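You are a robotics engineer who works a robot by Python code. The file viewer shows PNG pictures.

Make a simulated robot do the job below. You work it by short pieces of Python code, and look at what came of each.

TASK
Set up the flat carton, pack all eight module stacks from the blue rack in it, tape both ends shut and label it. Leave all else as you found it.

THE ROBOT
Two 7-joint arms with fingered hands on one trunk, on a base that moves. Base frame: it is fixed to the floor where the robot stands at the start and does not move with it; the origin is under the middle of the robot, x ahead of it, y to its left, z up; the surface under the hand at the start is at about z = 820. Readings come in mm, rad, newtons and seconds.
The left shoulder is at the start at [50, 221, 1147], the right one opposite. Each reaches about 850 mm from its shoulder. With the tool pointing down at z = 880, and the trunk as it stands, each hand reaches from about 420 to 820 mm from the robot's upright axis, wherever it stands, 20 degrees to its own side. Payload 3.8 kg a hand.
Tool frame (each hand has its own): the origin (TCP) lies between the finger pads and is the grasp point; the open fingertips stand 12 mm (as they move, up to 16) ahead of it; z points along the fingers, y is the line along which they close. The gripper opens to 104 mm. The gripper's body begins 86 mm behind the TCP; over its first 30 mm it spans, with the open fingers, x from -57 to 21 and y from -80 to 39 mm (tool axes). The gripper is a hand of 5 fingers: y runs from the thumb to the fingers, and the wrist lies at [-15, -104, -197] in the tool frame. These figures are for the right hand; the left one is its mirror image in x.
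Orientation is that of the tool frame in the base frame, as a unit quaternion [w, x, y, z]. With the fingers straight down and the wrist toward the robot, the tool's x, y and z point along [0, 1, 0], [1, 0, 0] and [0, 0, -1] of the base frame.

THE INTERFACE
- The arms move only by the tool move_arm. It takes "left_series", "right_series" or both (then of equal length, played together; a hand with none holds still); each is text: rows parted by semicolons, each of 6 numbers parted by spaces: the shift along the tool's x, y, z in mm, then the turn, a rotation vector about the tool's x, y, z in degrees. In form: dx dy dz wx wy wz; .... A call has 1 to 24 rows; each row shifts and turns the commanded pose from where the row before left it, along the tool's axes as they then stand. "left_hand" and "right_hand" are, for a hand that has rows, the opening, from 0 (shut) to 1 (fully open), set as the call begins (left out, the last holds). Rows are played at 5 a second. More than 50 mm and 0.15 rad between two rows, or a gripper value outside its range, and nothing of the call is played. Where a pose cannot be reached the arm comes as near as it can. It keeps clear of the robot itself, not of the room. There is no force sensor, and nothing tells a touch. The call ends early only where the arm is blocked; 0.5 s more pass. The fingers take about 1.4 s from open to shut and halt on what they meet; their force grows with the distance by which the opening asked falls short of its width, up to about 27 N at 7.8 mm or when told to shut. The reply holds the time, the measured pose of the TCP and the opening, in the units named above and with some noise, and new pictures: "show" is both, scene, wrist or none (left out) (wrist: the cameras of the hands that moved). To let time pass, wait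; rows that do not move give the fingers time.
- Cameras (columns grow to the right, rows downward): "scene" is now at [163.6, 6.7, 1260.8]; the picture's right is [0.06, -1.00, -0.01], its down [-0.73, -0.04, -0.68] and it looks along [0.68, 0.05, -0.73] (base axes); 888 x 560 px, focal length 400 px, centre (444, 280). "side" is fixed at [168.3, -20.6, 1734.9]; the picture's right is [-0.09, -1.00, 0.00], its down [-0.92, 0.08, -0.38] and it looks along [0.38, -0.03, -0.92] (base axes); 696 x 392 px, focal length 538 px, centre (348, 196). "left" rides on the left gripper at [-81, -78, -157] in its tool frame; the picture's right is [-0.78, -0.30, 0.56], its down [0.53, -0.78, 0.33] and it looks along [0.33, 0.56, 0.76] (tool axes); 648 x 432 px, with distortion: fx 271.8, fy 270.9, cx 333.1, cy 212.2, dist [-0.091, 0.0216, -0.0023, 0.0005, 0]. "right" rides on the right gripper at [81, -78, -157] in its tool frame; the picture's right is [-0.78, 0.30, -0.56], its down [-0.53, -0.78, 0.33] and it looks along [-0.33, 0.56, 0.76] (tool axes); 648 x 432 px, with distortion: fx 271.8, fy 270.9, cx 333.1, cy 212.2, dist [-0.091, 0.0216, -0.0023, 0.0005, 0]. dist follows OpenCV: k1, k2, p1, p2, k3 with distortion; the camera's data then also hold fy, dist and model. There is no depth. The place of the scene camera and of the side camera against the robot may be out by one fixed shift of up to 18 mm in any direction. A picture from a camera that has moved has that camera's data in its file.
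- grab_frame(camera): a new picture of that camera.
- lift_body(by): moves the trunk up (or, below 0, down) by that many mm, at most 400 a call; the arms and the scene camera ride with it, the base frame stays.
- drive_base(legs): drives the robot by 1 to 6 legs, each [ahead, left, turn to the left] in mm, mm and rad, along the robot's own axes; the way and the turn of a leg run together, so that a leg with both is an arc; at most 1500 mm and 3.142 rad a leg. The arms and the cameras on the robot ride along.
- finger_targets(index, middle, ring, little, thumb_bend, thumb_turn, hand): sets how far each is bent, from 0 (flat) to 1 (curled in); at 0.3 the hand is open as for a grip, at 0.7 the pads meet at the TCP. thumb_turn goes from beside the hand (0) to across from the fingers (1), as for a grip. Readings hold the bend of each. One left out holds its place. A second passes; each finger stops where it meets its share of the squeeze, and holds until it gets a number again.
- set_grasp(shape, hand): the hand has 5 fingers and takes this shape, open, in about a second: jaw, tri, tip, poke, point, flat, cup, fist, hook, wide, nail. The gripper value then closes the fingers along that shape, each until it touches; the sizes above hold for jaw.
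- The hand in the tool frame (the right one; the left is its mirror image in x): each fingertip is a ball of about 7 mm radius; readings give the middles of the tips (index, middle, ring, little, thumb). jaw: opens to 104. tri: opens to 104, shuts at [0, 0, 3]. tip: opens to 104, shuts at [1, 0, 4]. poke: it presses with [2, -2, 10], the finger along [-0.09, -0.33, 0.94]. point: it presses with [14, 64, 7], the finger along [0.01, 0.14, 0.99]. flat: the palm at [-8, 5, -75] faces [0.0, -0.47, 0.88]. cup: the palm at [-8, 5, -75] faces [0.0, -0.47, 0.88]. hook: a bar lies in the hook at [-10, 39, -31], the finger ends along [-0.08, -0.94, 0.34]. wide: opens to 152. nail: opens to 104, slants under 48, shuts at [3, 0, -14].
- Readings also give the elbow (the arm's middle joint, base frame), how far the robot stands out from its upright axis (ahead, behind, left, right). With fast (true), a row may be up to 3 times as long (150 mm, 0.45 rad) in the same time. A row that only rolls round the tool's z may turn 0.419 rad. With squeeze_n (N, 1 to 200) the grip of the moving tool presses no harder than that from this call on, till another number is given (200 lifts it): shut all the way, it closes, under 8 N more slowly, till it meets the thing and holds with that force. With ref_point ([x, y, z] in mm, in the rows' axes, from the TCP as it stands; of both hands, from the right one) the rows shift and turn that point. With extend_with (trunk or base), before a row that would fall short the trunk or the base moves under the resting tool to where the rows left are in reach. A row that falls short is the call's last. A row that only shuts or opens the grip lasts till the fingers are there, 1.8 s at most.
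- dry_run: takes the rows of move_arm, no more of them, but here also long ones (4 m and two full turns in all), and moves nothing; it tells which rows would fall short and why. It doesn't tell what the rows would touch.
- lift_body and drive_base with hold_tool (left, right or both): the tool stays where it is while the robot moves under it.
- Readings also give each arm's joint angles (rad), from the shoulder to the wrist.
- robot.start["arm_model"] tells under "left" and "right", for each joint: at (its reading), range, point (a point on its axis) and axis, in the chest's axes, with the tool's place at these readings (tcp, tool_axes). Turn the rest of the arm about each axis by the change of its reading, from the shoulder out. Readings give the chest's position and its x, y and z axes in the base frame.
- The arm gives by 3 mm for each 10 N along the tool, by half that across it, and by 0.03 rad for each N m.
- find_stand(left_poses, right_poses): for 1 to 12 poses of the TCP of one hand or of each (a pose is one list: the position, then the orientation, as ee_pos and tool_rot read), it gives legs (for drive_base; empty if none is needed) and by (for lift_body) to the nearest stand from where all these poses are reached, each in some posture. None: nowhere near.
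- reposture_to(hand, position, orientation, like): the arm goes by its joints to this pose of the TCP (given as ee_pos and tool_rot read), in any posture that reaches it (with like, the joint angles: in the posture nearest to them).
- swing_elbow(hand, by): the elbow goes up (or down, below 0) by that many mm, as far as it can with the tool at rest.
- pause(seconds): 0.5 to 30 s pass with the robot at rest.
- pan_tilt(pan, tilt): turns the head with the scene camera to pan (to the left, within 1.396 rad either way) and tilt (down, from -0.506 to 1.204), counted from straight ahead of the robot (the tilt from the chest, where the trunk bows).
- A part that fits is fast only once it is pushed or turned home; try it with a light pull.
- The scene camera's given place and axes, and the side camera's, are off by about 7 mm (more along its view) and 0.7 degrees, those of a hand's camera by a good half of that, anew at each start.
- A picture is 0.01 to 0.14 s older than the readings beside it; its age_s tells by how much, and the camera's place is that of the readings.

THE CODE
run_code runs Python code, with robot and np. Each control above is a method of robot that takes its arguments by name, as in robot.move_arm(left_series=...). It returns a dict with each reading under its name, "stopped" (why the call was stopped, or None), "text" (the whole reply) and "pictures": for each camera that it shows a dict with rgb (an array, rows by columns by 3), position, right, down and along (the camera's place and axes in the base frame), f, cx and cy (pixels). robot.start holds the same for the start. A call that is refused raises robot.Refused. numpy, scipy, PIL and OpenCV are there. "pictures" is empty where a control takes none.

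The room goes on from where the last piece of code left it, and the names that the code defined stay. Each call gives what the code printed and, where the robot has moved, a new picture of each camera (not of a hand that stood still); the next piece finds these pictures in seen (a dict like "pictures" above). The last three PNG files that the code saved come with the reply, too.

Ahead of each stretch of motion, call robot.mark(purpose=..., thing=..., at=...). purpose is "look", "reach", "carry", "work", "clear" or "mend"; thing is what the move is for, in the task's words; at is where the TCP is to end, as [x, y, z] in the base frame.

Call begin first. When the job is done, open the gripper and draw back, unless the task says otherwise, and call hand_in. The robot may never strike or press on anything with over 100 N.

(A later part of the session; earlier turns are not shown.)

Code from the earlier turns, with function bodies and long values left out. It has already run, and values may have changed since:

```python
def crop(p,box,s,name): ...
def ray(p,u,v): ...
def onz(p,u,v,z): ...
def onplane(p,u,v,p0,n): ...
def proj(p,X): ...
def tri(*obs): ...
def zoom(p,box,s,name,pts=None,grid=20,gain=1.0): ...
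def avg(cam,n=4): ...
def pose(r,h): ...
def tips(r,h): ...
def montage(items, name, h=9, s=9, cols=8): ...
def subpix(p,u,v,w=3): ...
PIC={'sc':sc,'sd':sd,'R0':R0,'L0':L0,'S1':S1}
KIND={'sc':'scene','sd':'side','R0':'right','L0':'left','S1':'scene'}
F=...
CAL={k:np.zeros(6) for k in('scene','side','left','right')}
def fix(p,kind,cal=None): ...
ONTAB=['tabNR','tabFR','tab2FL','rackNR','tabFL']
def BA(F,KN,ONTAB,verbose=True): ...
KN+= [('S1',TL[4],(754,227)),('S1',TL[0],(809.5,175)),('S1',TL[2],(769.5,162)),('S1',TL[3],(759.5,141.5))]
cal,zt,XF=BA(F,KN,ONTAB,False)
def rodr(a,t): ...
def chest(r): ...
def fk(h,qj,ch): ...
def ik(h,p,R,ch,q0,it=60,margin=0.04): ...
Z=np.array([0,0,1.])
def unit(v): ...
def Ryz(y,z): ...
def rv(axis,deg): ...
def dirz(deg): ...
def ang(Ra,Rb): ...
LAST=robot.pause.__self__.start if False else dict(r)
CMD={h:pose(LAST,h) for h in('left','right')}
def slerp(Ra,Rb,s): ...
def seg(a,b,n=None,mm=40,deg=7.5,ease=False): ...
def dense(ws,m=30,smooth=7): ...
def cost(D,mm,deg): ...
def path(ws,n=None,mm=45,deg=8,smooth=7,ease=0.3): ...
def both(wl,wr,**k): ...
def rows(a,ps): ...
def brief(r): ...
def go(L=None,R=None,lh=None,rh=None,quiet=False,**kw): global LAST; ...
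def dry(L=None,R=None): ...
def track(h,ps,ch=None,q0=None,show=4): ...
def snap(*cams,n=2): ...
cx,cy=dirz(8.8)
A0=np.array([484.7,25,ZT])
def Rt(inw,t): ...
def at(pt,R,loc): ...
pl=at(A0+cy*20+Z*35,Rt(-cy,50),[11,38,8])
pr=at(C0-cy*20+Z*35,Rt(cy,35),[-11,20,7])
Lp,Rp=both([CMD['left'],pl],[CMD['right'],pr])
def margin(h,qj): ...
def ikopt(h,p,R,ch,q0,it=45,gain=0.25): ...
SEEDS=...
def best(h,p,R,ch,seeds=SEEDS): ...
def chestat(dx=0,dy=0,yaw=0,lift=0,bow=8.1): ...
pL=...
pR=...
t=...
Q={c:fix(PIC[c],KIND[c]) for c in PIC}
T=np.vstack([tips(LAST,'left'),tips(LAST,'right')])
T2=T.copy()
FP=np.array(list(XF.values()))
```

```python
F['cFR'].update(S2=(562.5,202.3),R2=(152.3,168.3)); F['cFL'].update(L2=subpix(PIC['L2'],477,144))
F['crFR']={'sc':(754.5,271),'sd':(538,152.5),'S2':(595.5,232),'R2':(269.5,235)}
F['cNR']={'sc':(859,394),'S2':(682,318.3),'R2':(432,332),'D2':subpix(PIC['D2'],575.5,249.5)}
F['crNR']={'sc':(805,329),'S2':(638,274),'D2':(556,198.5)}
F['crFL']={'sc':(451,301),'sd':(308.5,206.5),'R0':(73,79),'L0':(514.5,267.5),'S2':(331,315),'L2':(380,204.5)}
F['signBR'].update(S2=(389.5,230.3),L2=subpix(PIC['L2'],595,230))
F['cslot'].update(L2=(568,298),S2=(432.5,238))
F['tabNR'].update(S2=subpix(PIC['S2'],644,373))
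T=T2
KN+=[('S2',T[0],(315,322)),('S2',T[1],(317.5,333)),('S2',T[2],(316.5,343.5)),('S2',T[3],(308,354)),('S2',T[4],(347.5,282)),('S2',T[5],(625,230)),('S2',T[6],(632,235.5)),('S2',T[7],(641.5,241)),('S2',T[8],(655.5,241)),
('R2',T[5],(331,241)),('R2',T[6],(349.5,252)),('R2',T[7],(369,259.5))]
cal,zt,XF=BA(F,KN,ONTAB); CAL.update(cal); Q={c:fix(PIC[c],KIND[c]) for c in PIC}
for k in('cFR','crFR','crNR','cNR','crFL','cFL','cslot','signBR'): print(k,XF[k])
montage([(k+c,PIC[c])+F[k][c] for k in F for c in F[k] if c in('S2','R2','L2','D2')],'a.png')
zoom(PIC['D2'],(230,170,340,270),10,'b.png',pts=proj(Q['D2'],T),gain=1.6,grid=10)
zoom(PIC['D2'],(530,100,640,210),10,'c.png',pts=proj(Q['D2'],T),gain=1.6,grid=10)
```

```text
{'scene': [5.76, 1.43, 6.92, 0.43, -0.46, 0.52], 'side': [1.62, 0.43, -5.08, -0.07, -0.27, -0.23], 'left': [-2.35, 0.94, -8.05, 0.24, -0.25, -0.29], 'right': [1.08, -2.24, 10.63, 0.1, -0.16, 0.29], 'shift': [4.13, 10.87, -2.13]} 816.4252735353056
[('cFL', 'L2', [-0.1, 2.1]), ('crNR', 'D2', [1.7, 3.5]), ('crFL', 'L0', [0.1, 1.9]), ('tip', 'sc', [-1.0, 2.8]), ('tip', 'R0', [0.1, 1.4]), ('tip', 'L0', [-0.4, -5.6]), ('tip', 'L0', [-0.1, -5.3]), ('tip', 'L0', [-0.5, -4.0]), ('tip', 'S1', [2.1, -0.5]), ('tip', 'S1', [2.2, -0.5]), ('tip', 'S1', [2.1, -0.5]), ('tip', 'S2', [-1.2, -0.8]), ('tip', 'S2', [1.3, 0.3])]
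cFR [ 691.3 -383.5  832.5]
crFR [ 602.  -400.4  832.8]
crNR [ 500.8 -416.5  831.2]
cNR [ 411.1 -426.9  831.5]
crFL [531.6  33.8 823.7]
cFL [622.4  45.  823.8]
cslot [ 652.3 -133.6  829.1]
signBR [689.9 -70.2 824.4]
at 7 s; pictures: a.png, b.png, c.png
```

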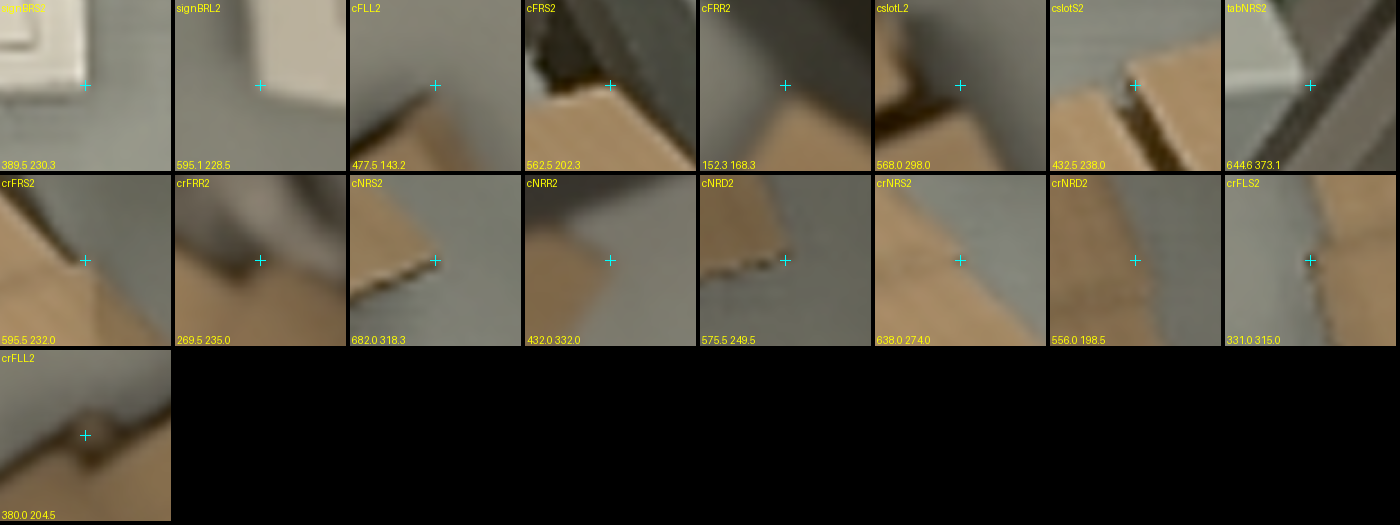

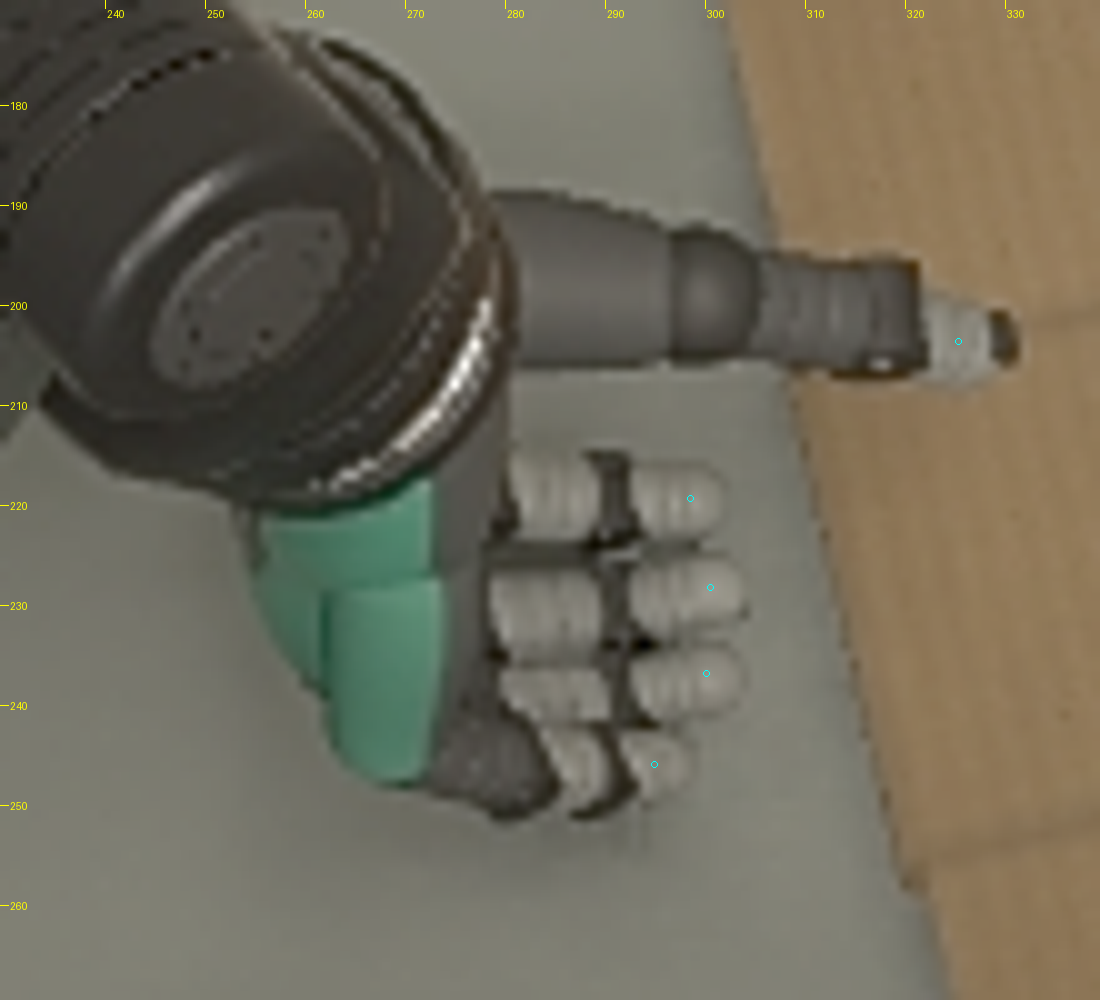

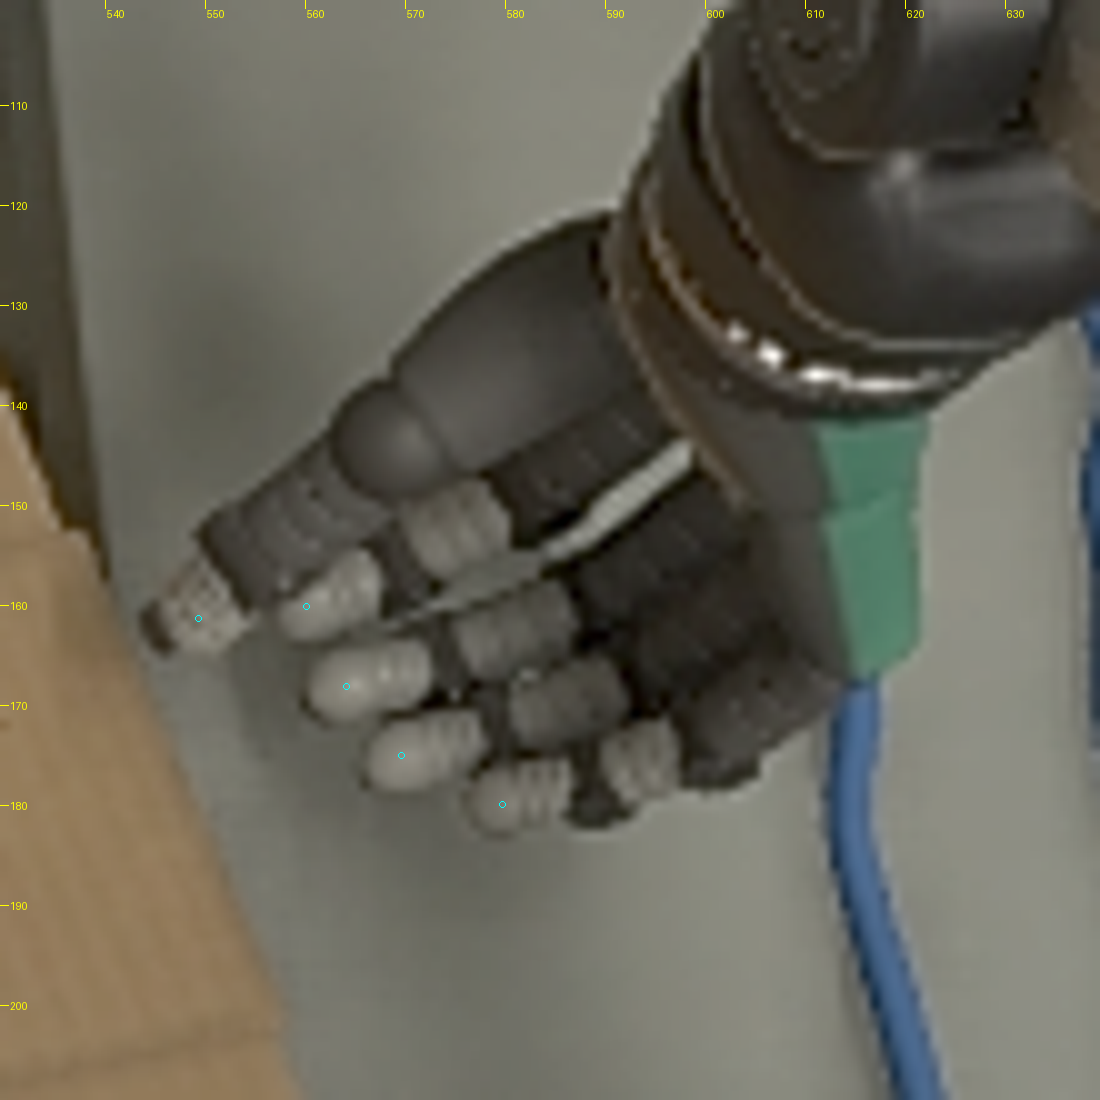

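```python
del F['cslot']['L2']; F['cFL']['L2']=(477.3,144); del F['crFL']; F['cNR']['R2']=(432,331); F['crNR']['D2']=(557.3,202); F['cFR']['R2']=(153.3,169); F['tabNR']['S2']=(643.7,372); F['signBR']['L2']=(595,229.5); F['cslot']['S2']=(431.5,235.5)
KN+=[('D2',T[0],(298.5,219.5)),('D2',T[1],(300.3,228.7)),('D2',T[2],(300,237.3)),('D2',T[4],(326,203.7)),('D2',T[6],(564,167.7)),('D2',T[7],(569.7,174.7)),('D2',T[8],(579.7,179.3))]
cal,zt,XF=BA(F,KN,ONTAB); CAL.update(cal); Q={c:fix(PIC[c],KIND[c]) for c in PIC}
for k in('cFR','crFR','crNR','cNR','cFL','cslot','signBR'): print(k,XF[k])
def tool(h,X,r=None):
    p,R=pose(r or LAST,h); return R.T@(X-p)
for nm,a,b in [('idx DIP',(301.5,321.5),(290.5,219.5)),('idx PIP',(279.5,319),(278,218.5)),('mid DIP',(302,335),(291,229.5)),('thumb IP',(334,274),(318,201.5)),('thumb MP',(305,265.5),(300,199)),('lit PIP',(281,349),(280,246))]:
    X,e=tri((Q['S2'],)+a,(Q['D2'],)+b); print('L',nm,X,e,tool('left',X))
for nm,a,b in [('idx DIP',(634,223.5),(569.5,157)),('idx PIP',(646.5,212.5),(580.5,149.5)),('mid DIP',(642,233),(574,165.5)),('thumb IP',(622,213),(554,155)),('thumb MP',(638.5,191.5),(568.5,143.5)),('lit PIP',(681,228.5),(601,175))]:
    X,e=tri((Q['S2'],)+a,(Q['D2'],)+b); print('R',nm,X,e,tool('right',X))
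zoom(PIC['D2'],(0,130,200,230),7,'a.png',gain=1.5,grid=10)
zoom(PIC['S2'],(0,240,190,340),7,'b.png',gain=1.5,grid=10)
```

```text
{'scene': [6.83, 1.19, 5.91, 0.48, -0.41, 0.56], 'side': [2.2, 0.25, -5.52, -0.05, -0.22, -0.18], 'left': [-2.5, 0.5, -7.4, 0.29, -0.15, -0.29], 'right': [0.8, -2.04, 10.44, 0.15, -0.09, 0.31], 'shift': [4.4, 12.31, -3.3]} 817.312344535397
[('cFL', 'L2', [0.1, 2.3]), ('tip', 'sc', [-1.0, 2.4]), ('tip', 'R0', [0.1, 1.3]), ('tip', 'L0', [-0.7, -4.8]), ('tip', 'L0', [-0.5, -4.6]), ('tip', 'L0', [-0.9, -3.3]), ('tip', 'S1', [1.6, -0.3]), ('tip', 'S1', [1.6, -0.3]), ('tip', 'S1', [1.5, -0.3])]
cFR [ 690.5 -383.5  833.1]
crFR [ 601.9 -400.5  832.9]
crNR [ 499.1 -415.4  832.6]
cNR [ 411.1 -427.5  830.8]
cFL [622.1  44.8 824.4]
cslot [ 650.5 -133.   833.2]
signBR [689.8 -70.4 824.7]
L idx DIP [495.3  64.5 863. ] [0.1, 0.1] [ -6.9  41.4 -10.7]
L idx PIP [493.2  85.3 877.4] [1.1, 1.1] [ -7.9  43.8 -35.9]
L mid DIP [478.8  65.1 857.9] [0.3, 0.3] [ 9.4 47.2 -9.7]
L thumb IP [496.5  13.5 932.7] [0.4, 0.4] [ -0.1 -44.5 -16.7]
L thumb MP [494.7  40.4 953.4] [0.0, 0.0] [ -2.4 -43.  -50.7]
L lit PIP [441.5  81.1 887.6] [0.4, 0.4] [ 43.9  38.5 -45.2]
R idx DIP [ 572.6 -441.8  865.8] [0.4, 0.4] [  4.3  25.3 -11. ]
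R idx PIP [ 577.  -458.   881.9] [1.2, 1.2] [  6.   29.8 -33.8]
R mid DIP [ 559.2 -451.1  855.9] [0.1, 0.1] [-10.4  36.8  -6.9]
R thumb IP [ 561.5 -398.8  901.6] [0.4, 0.4] [  0.  -31.3 -15.1]
R thumb MP [ 564.4 -413.   935.1] [1.2, 1.2] [  0.6 -38.7 -50.8]
R lit PIP [ 522.  -476.1  890.3] [0.5, 0.5] [-51.2  32.7 -45.8]
at 7 s; pictures: a.png, b.png
```

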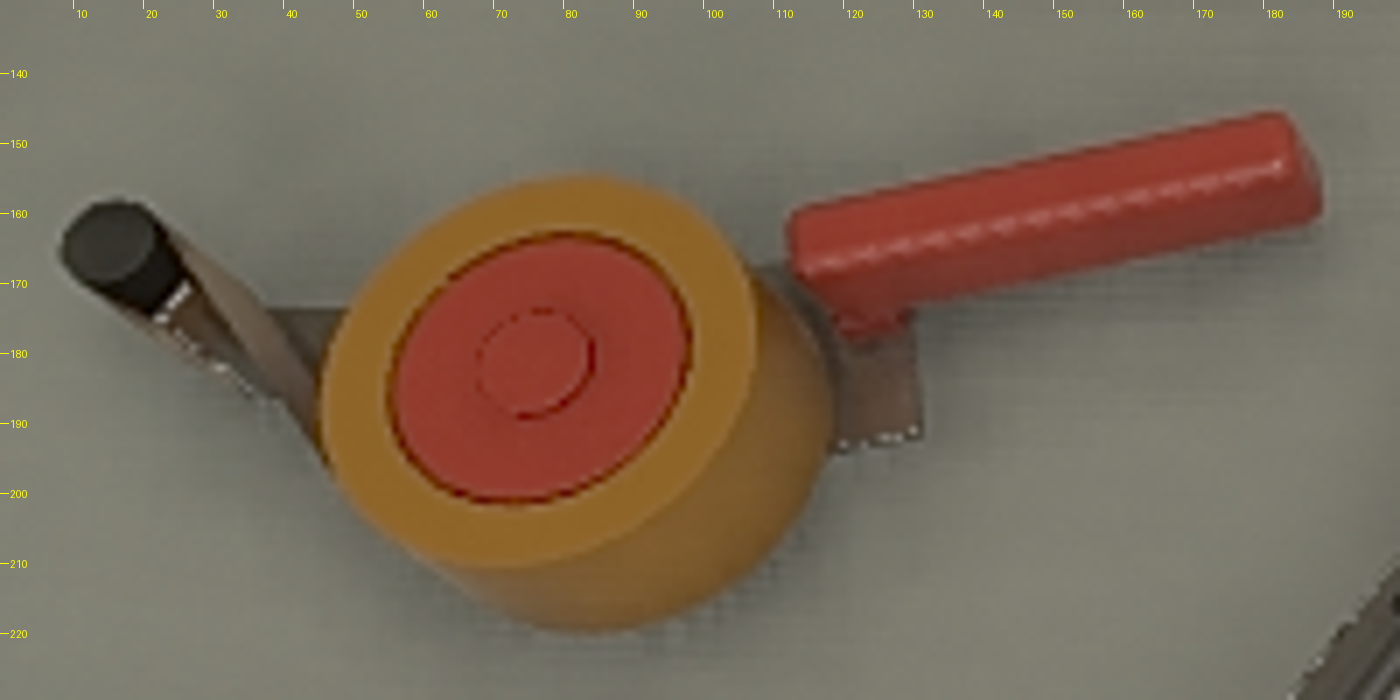

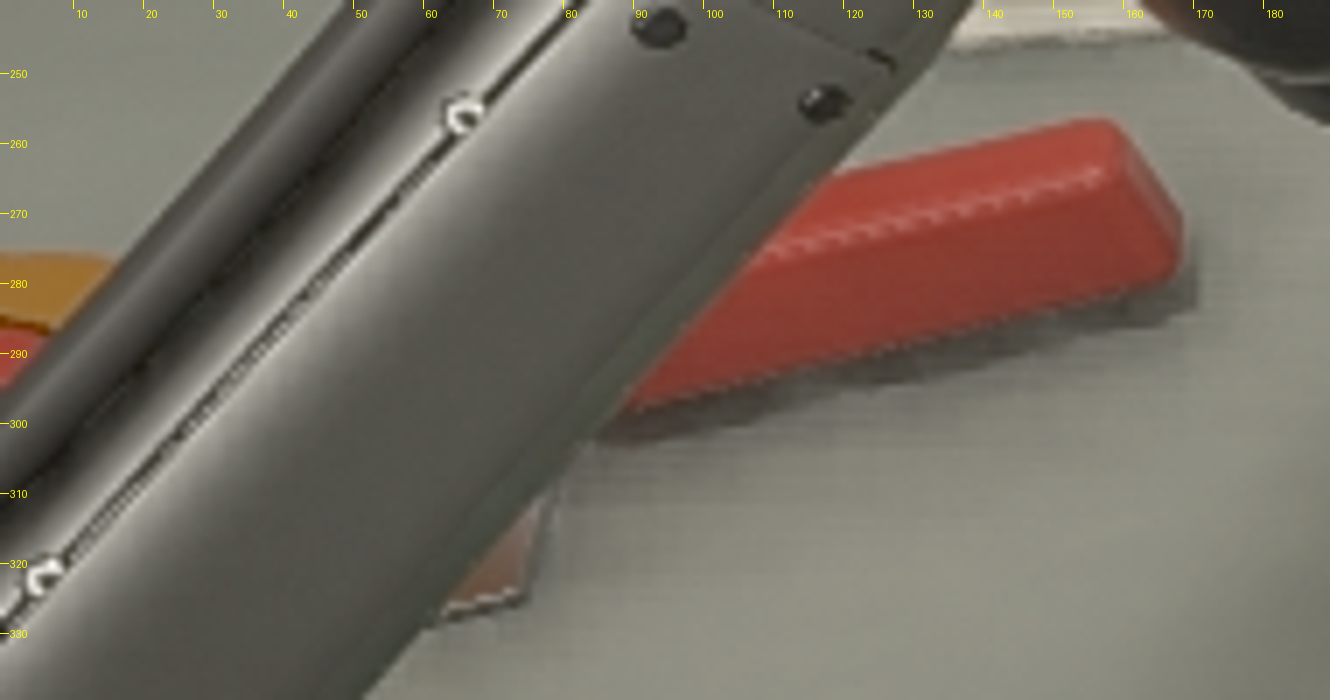

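```python
ZT=818.5
def SH(s,h,x=0): return A0-cy*s+Z*h+cx*x
TLm=[10.7,38.2,4.2]; TRm=[-11.4,19.7,3.8]
l1=at(SH(-14,12,2),Rt(-cy,48),TLm); l2=at(SH(-9,8,2),Rt(-cy,48),TLm)
r1=at(SH(452,12,2),Rt(cy,27),TRm); r2=at(SH(448,8.5,2),Rt(cy,27),TRm); r3=at(SH(441.5,9,2),Rt(cy,27),TRm)
robot.mark(purpose="reach",thing="flat carton",at=[float(x) for x in r3[0]])
go(seg(CMD['left'],l1,2)+[l2,l2,l2],seg(CMD['right'],r1,2)+[r2]+seg(r2,r3,2))
def SHof(X): X=np.atleast_2d(X)-A0; return np.stack([-X@cy,X[:,2],X@cx],1)
print(SHof(tips(LAST,'left')),SHof(tips(LAST,'right')),LAST['left_bend'],LAST['right_bend'])
s,rr,ll=snap('scene','right','left')
zoom(s,(250,180,700,450),3,'a.png',gain=1.4)
```

```text
left [499.5  16.  857.6] err [ 0.2  2.3 -0.1] 0.6deg w 62.8 q [0.92, 0.4, -0.82, 1.72, 0.95, -1.79, 2.64] elb [259.0, 316.0, 965.0]
right [ 563.4 -393.8  840. ] err [ 0.3 -0.2  0.2] 0.4deg w 26.2 q [-0.96, 2.4, 0.45, 1.27, 2.03, -1.0, 1.65] elb [263.0, -410.0, 1225.0]
t 8.4 stopped None chest [10.5, 0.7, 1152.0] base [-2.9, -0.1, 0.003]
[[-11.6   8.1  19.6]
 [-10.7   9.5   2.8]
 [-15.1  10.9 -13.4]
 [-26.4  17.8 -29.2]
 [ 40.   66.4  13. ]] [[441.4   8.6  19.5]
 [441.9   9.4   2.4]
 [445.2  11.3 -13.2]
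 [452.4  21.8 -29.6]
 [406.3  27.8  12.7]] [0.46, 0.47, 0.46, 0.46, 0.45, 1.0] [0.6, 0.6, 0.6, 0.6, 0.6, 1.0]
at 8 s; pictures: scene, right, left, side, a.png
```

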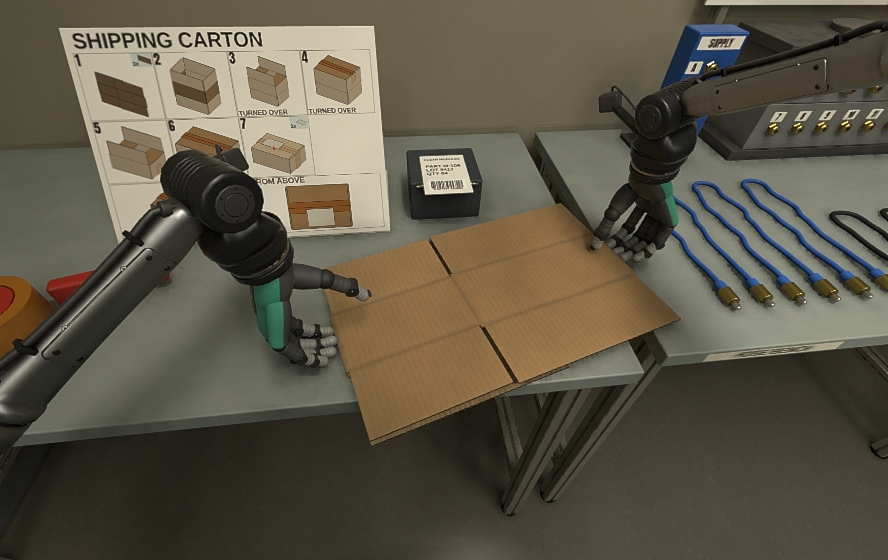

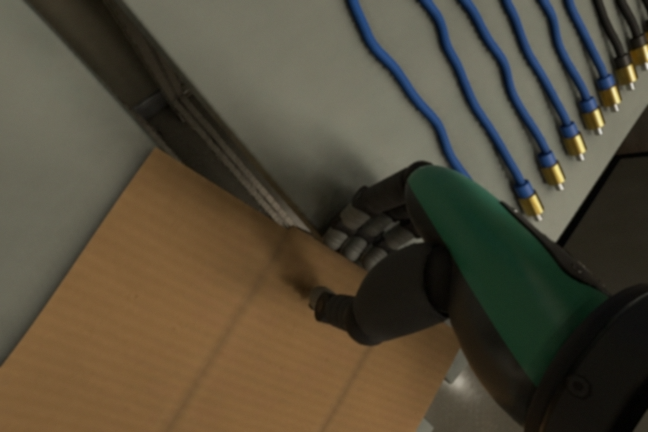

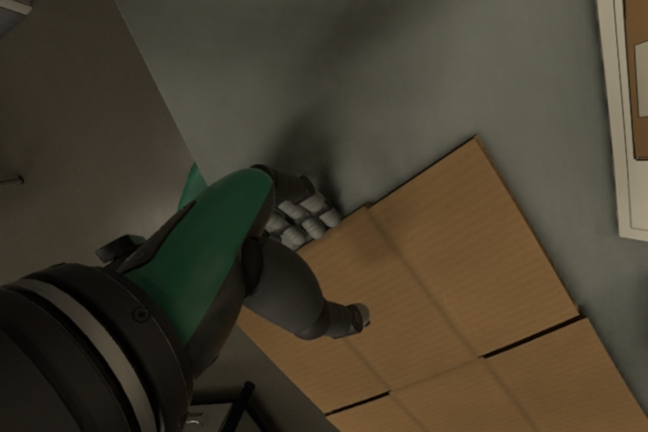

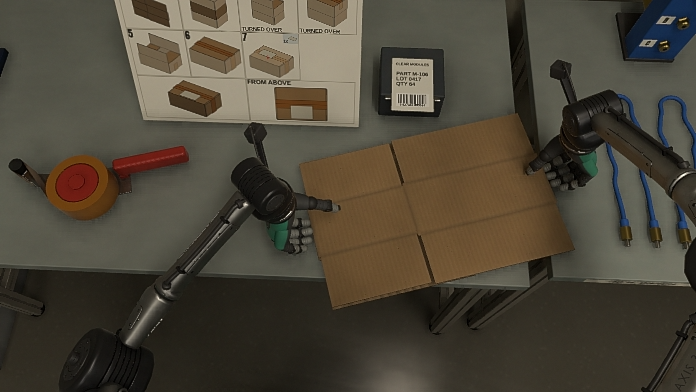

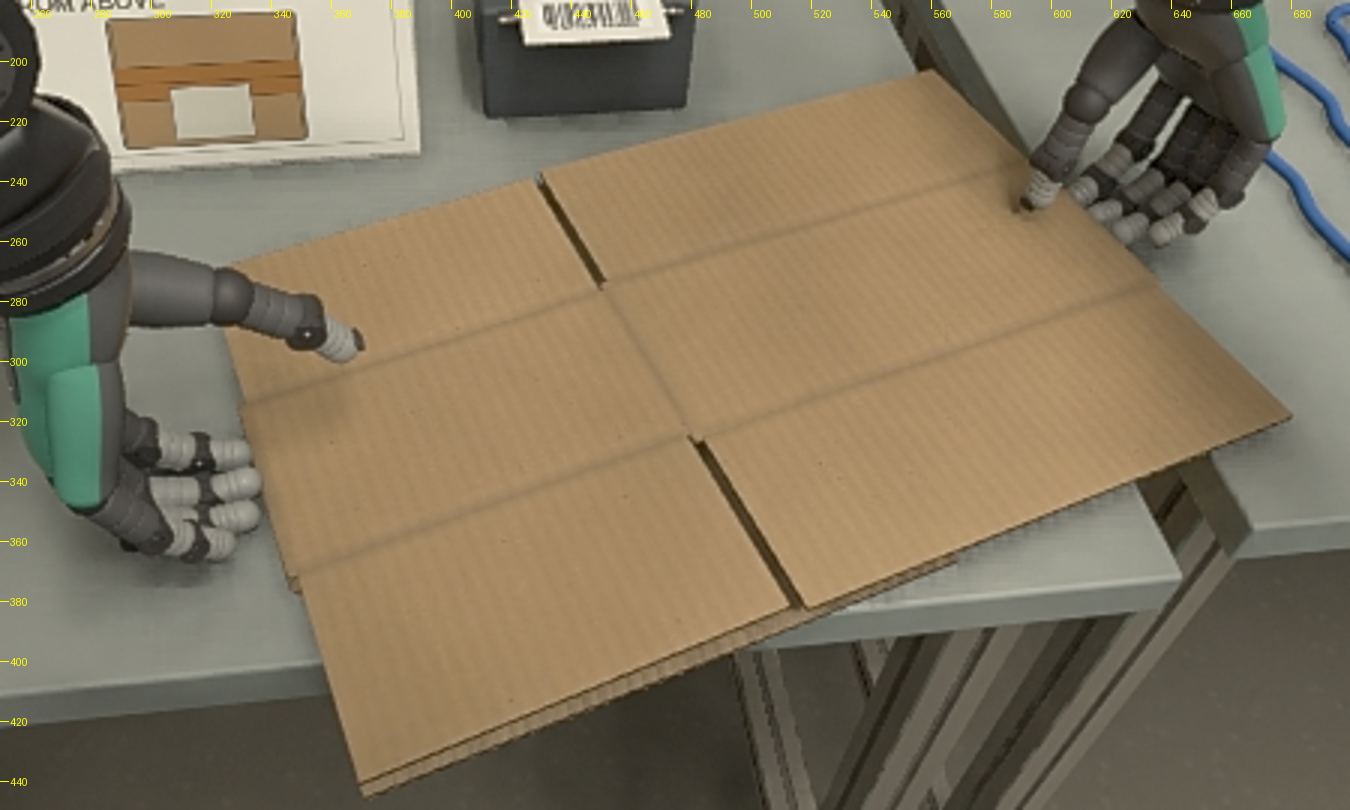

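```python
ZT=820.
def arcR(th,rad,t): 
    a=np.radians(th); return at(SH(255.5+rad*np.cos(a),4.5+rad*np.sin(a),2),Rt(cy,t),TRm)
ps=[arcR(2,184.5,27),arcR(4,184,27),arcR(7,184,27),arcR(11,184,28),arcR(16,184,29),arcR(21,184,30)]
robot.mark(purpose="work",thing="open the flat carton",at=[float(x) for x in ps[-1][0]])
go(R=ps)
print(SHof(tips(LAST,'left')),SHof(tips(LAST,'right')),LAST['left_bend'],LAST['right_bend'])
s=snap('scene')
zoom(s,(250,140,700,450),3,'a.png',gain=1.4)
```

```text
left [499.1  16.  859.4] err [-0.2  2.3  1.7] 0.9deg w 64.9 q [0.92, 0.4, -0.82, 1.72, 0.95, -1.8, 2.64] elb [260.0, 314.0, 965.0]
right [ 561.8 -384.7  902.8] err [ 0.8 -4.5  0.7] 0.5deg w 27.2 q [-0.82, 2.37, 0.47, 1.32, 2.06, -1.13, 1.63] elb [245.0, -415.0, 1251.0]
t 10.1 stopped None chest [11.1, -1.0, 1152.1] base [-2.9, -0.2, 0.003]
[[-12.1   9.7  19.4]
 [-12.9   9.8   2. ]
 [-15.3  12.8 -13.7]
 [-26.7  19.7 -29.5]
 [ 40.1  68.   12.5]] [[433.5  70.   19.5]
 [434.9  69.5   2.5]
 [435.4  73.2 -13.4]
 [442.9  83.3 -29.9]
 [397.3  91.4  12.6]] [0.45, 0.46, 0.46, 0.46, 0.45, 1.0] [0.59, 0.58, 0.6, 0.6, 0.6, 1.0]
at 10 s; pictures: scene, right, side, a.png
```

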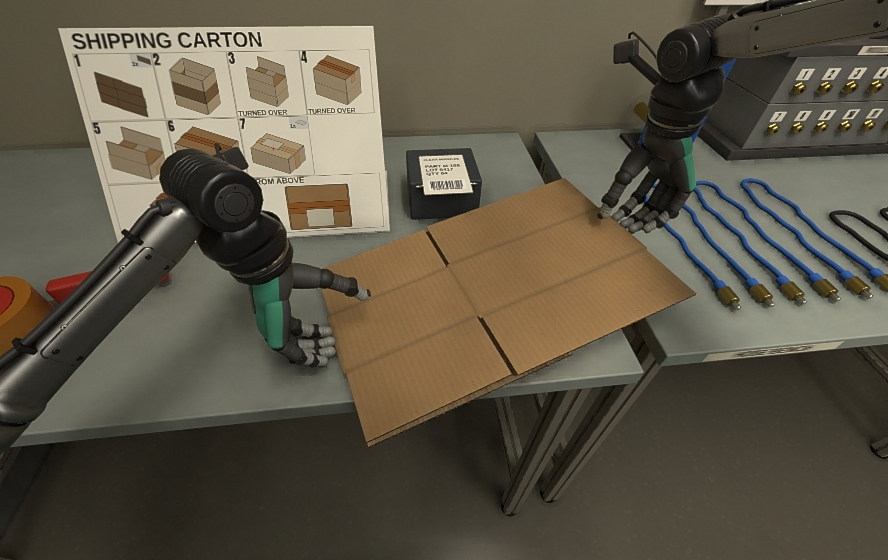

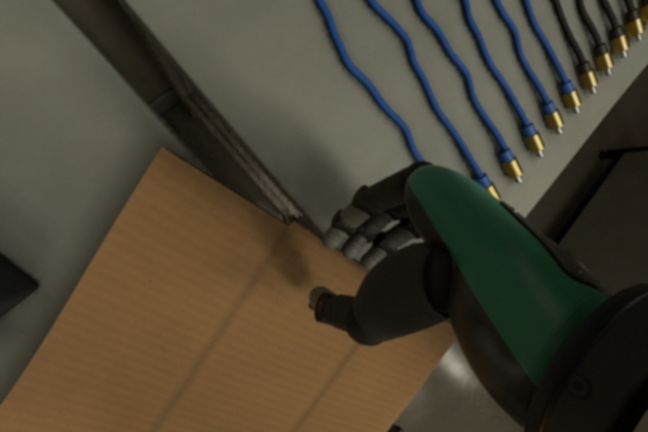

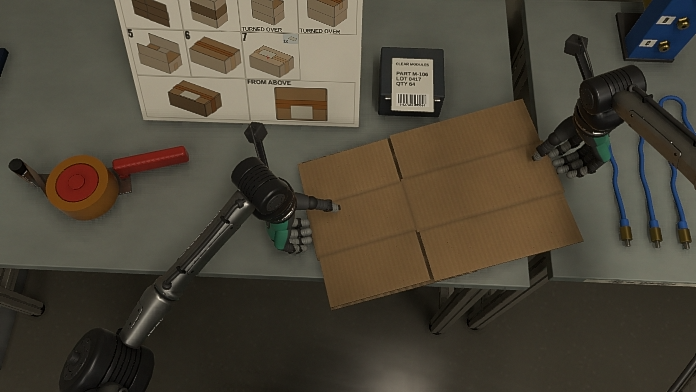

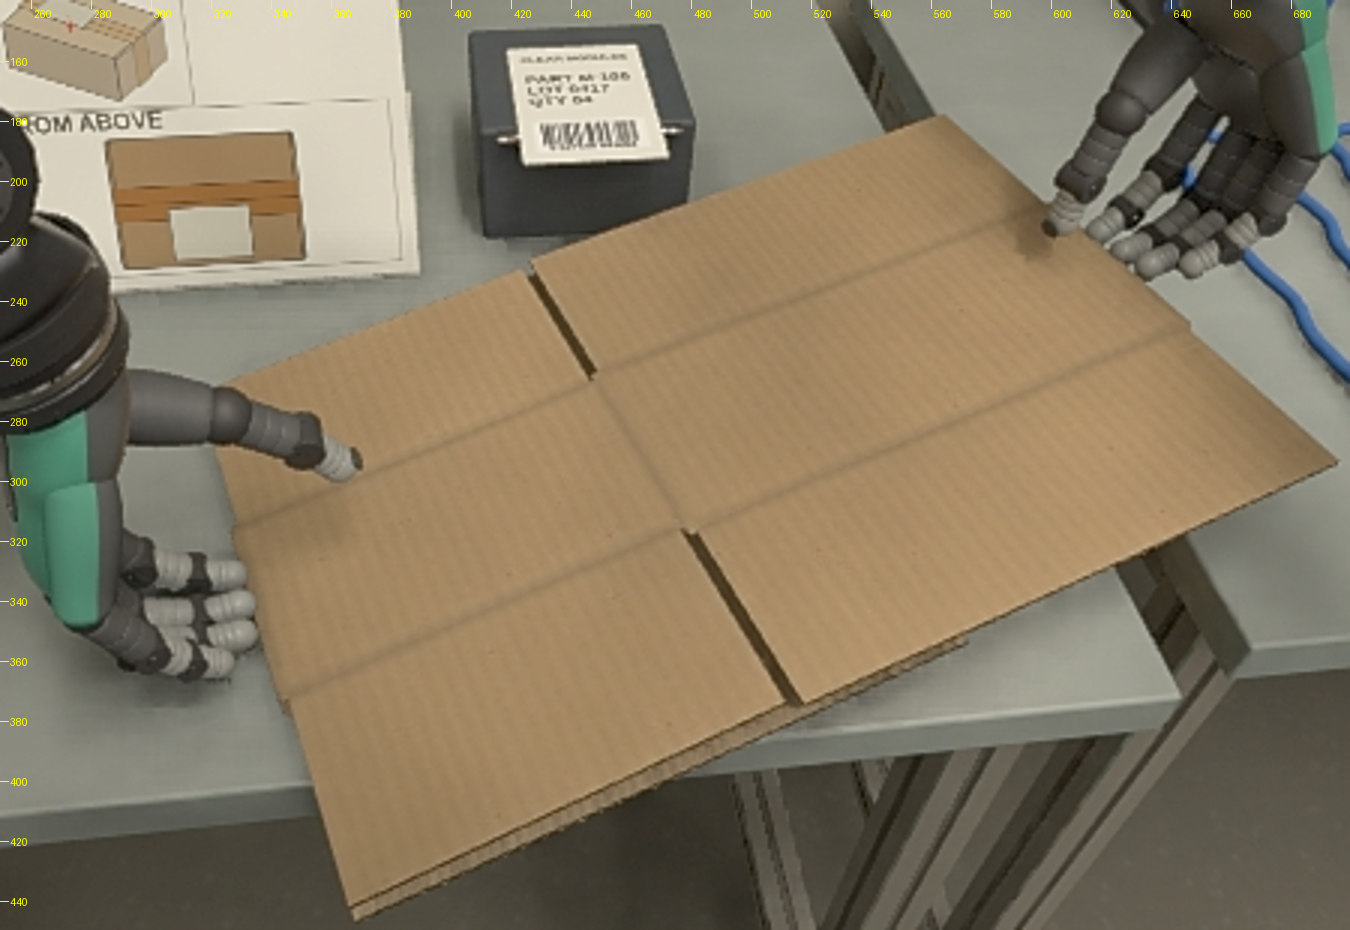

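```python
s,d,rr,ll=snap('scene','side','right','left',n=4)
zoom(s,(350,330,600,460),5.5,'a.png',gain=1.4,grid=10)
zoom(fix(PIC['S2'],'scene'),(350,330,600,460),5.5,'b.png',gain=1.4,grid=10)
zoom(ll,(230,110,648,432),3.2,'c.png',gain=1.5)
```

```text
at 10 s; pictures: a.png, b.png, c.png
```

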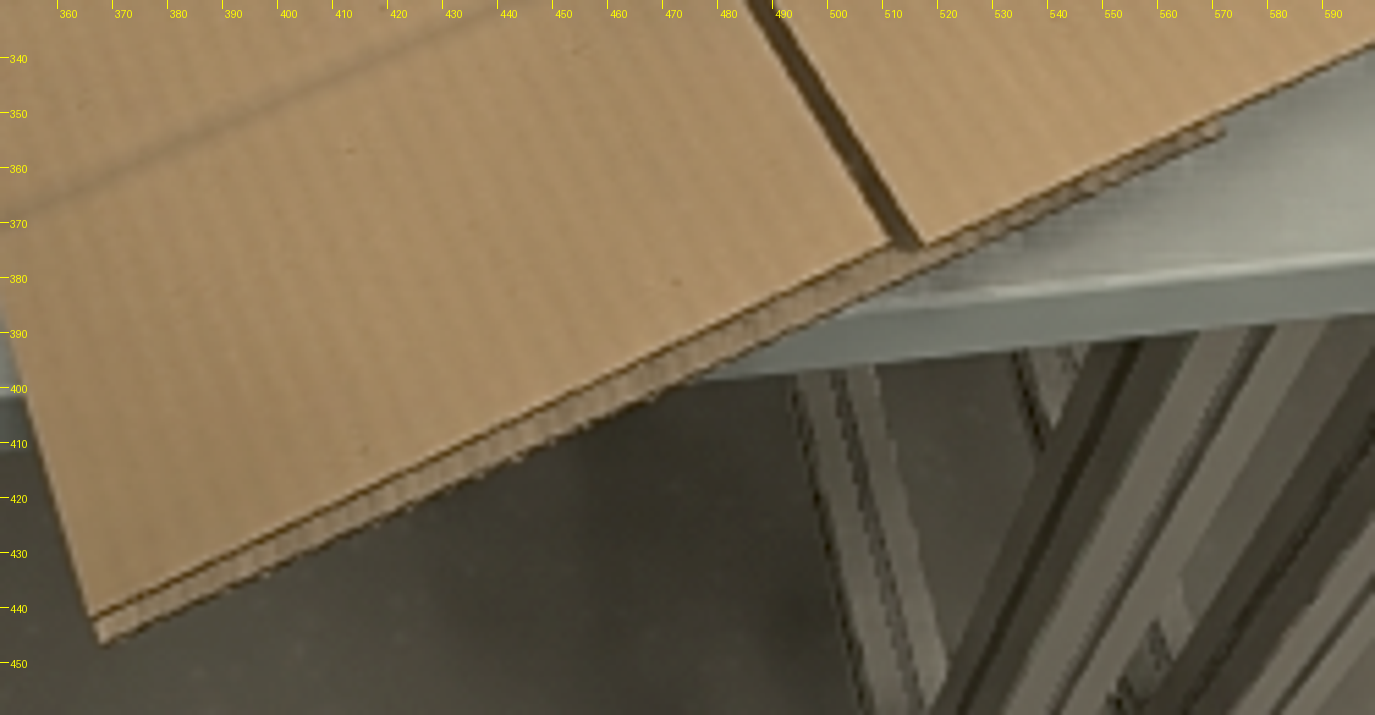

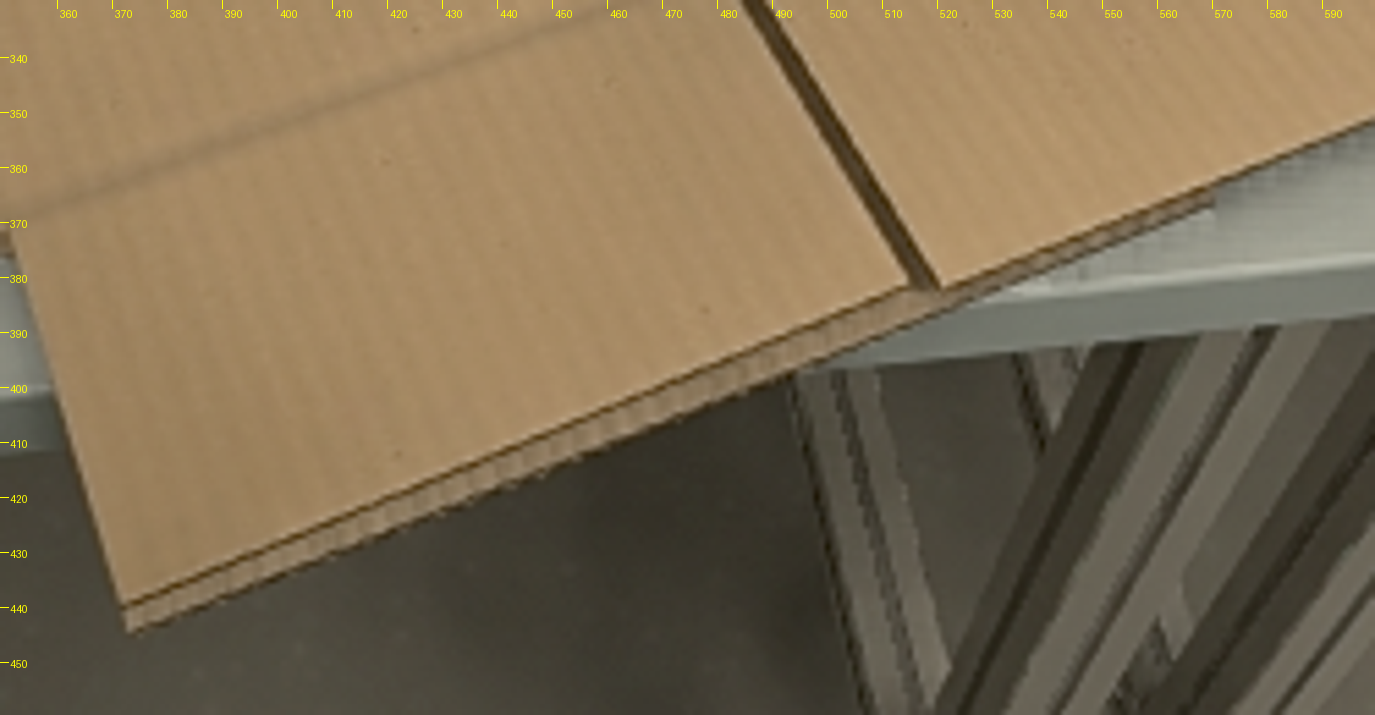

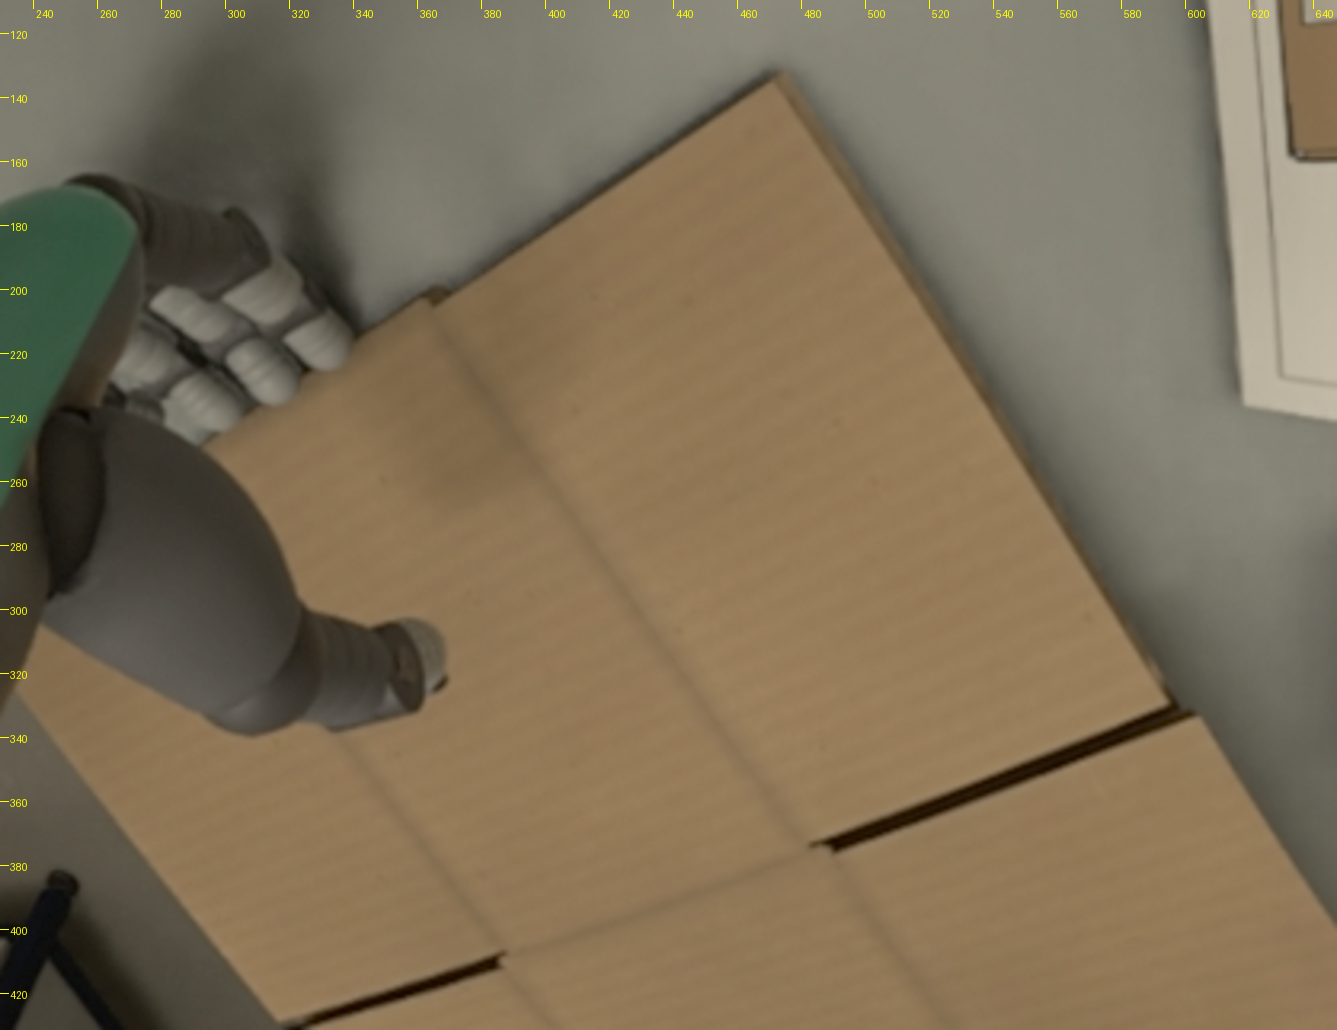

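```python
def sync(r):
    global LAST
    LAST=r
    for h in('left','right'): CMD[h]=pose(r,h)
def Rd(yaw,pitch=0,roll=0):
    f,l=dirz(yaw); return rv(f,roll)@rv(l,-pitch)@Ryz(f,-Z)
ch=chestat(dx=-70,dy=-170,yaw=8.8,lift=90)
for h,pt,R,loc in[('left',SH(230,12,-10),Rd(-45,-10),[-10,100,-20]),('left',SH(220,10,-115),Rd(-30,5),[-10,100,-20]),('right',SH(330,10,-140),Rd(30,3),[10,100,-20]),('right',SH(250,150,-80),Rd(30,20),[10,100,-20])]:
    p,R=at(pt,R,loc); qj,m,pts=best(h,p,R,ch,SEEDS[:2]); print(h,np.round(qj,2).tolist(),'m %.2f'%m,pts[3].round(),pts[5].round())
ps=[arcR(15,186,29),arcR(9,186,28),arcR(4,186.5,27),arcR(1.7,187,27),at(SH(450,10,2),Rt(cy,27),TRm)]
robot.mark(purpose="mend",thing="lay the flat carton back down",at=[float(x) for x in ps[-1][0]])
go(R=ps,quiet=True)
Lw=[CMD['left'],(CMD['left'][0]+Z*40+cy*8,CMD['left'][1]),(np.array([520,20,930.]),Rd(-60,0))]
Rw=[CMD['right'],(CMD['right'][0]+Z*40-cy*5,CMD['right'][1]),(np.array([470,-290,930.]),Rd(10,0))]
Lp,Rp=both(Lw,Rw); track('left',Lp,show=30); track('right',Rp,show=30)
robot.mark(purpose="reach",thing="flat carton's flaps",at=[float(x) for x in Rp[-1][0]])
go(Lp,Rp)
```

```text
left [1.14, 0.34, -1.36, 1.39, 1.0, -1.01, 0.09] m 0.75 [ 177.  165. 1086.] [ 407.  -65. 1041.]
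left [0.43, 0.47, -1.04, 1.95, 0.16, -1.01, 0.49] m 0.56 [ 22. 179. 979.] [227. -79. 987.]
right [-0.08, 1.51, -0.66, 2.23, 0.09, -0.47, 1.16] m 0.28 [  75. -664. 1197.] [ 224. -451.  995.]
right [0.09, 1.37, -0.58, 2.41, 0.03, -0.64, 1.16] m 0.11 [  80. -655. 1160.] [ 237. -382. 1065.]
left 0 [498.5  19.2 885.8] [0.96, 0.41, -0.79, 1.75, 1.0, -1.84, 2.66] e 0 0 elb [266. 319. 973.] wr [ 472.   93. 1095.]
left 23 [520.  20. 930.] [1.32, 0.65, -1.15, 1.76, 1.31, -1.15, -0.04] e 0 0 elb [ 286.  376. 1062.] wr [ 481.  118. 1127.]
right 0 [ 564.7 -404.1  857.9] [-0.93, 2.37, 0.47, 1.27, 2.01, -1.05, 1.64] e 0 0 elb [ 256. -414. 1230.] wr [ 549. -403. 1081.]
right 23 [ 470. -290.  930.] [-0.21, 1.83, 0.2, 2.2, 1.24, -0.77, 0.75] e 0 0 elb [ 106. -501. 1213.] wr [ 370. -323. 1127.]
left [518.9  20.1 929. ] err [-1.1  0.1 -1. ] 0.2deg w 64.5 q [1.21, 0.6, -1.02, 1.76, 1.24, -1.23, -0.06] elb [281.0, 364.0, 1037.0]
right [ 469.1 -291.5  929. ] err [-0.9 -1.5 -1. ] 0.3deg w 25.7 q [-0.13, 2.04, 0.04, 2.2, 1.3, -0.58, 0.83] elb [116.0, -480.0, 1266.0]
t 16.9 stopped None chest [11.1, -0.7, 1152.5] base [-2.9, -0.1, 0.003]
at 17 s; pictures: scene, right, left, side
```

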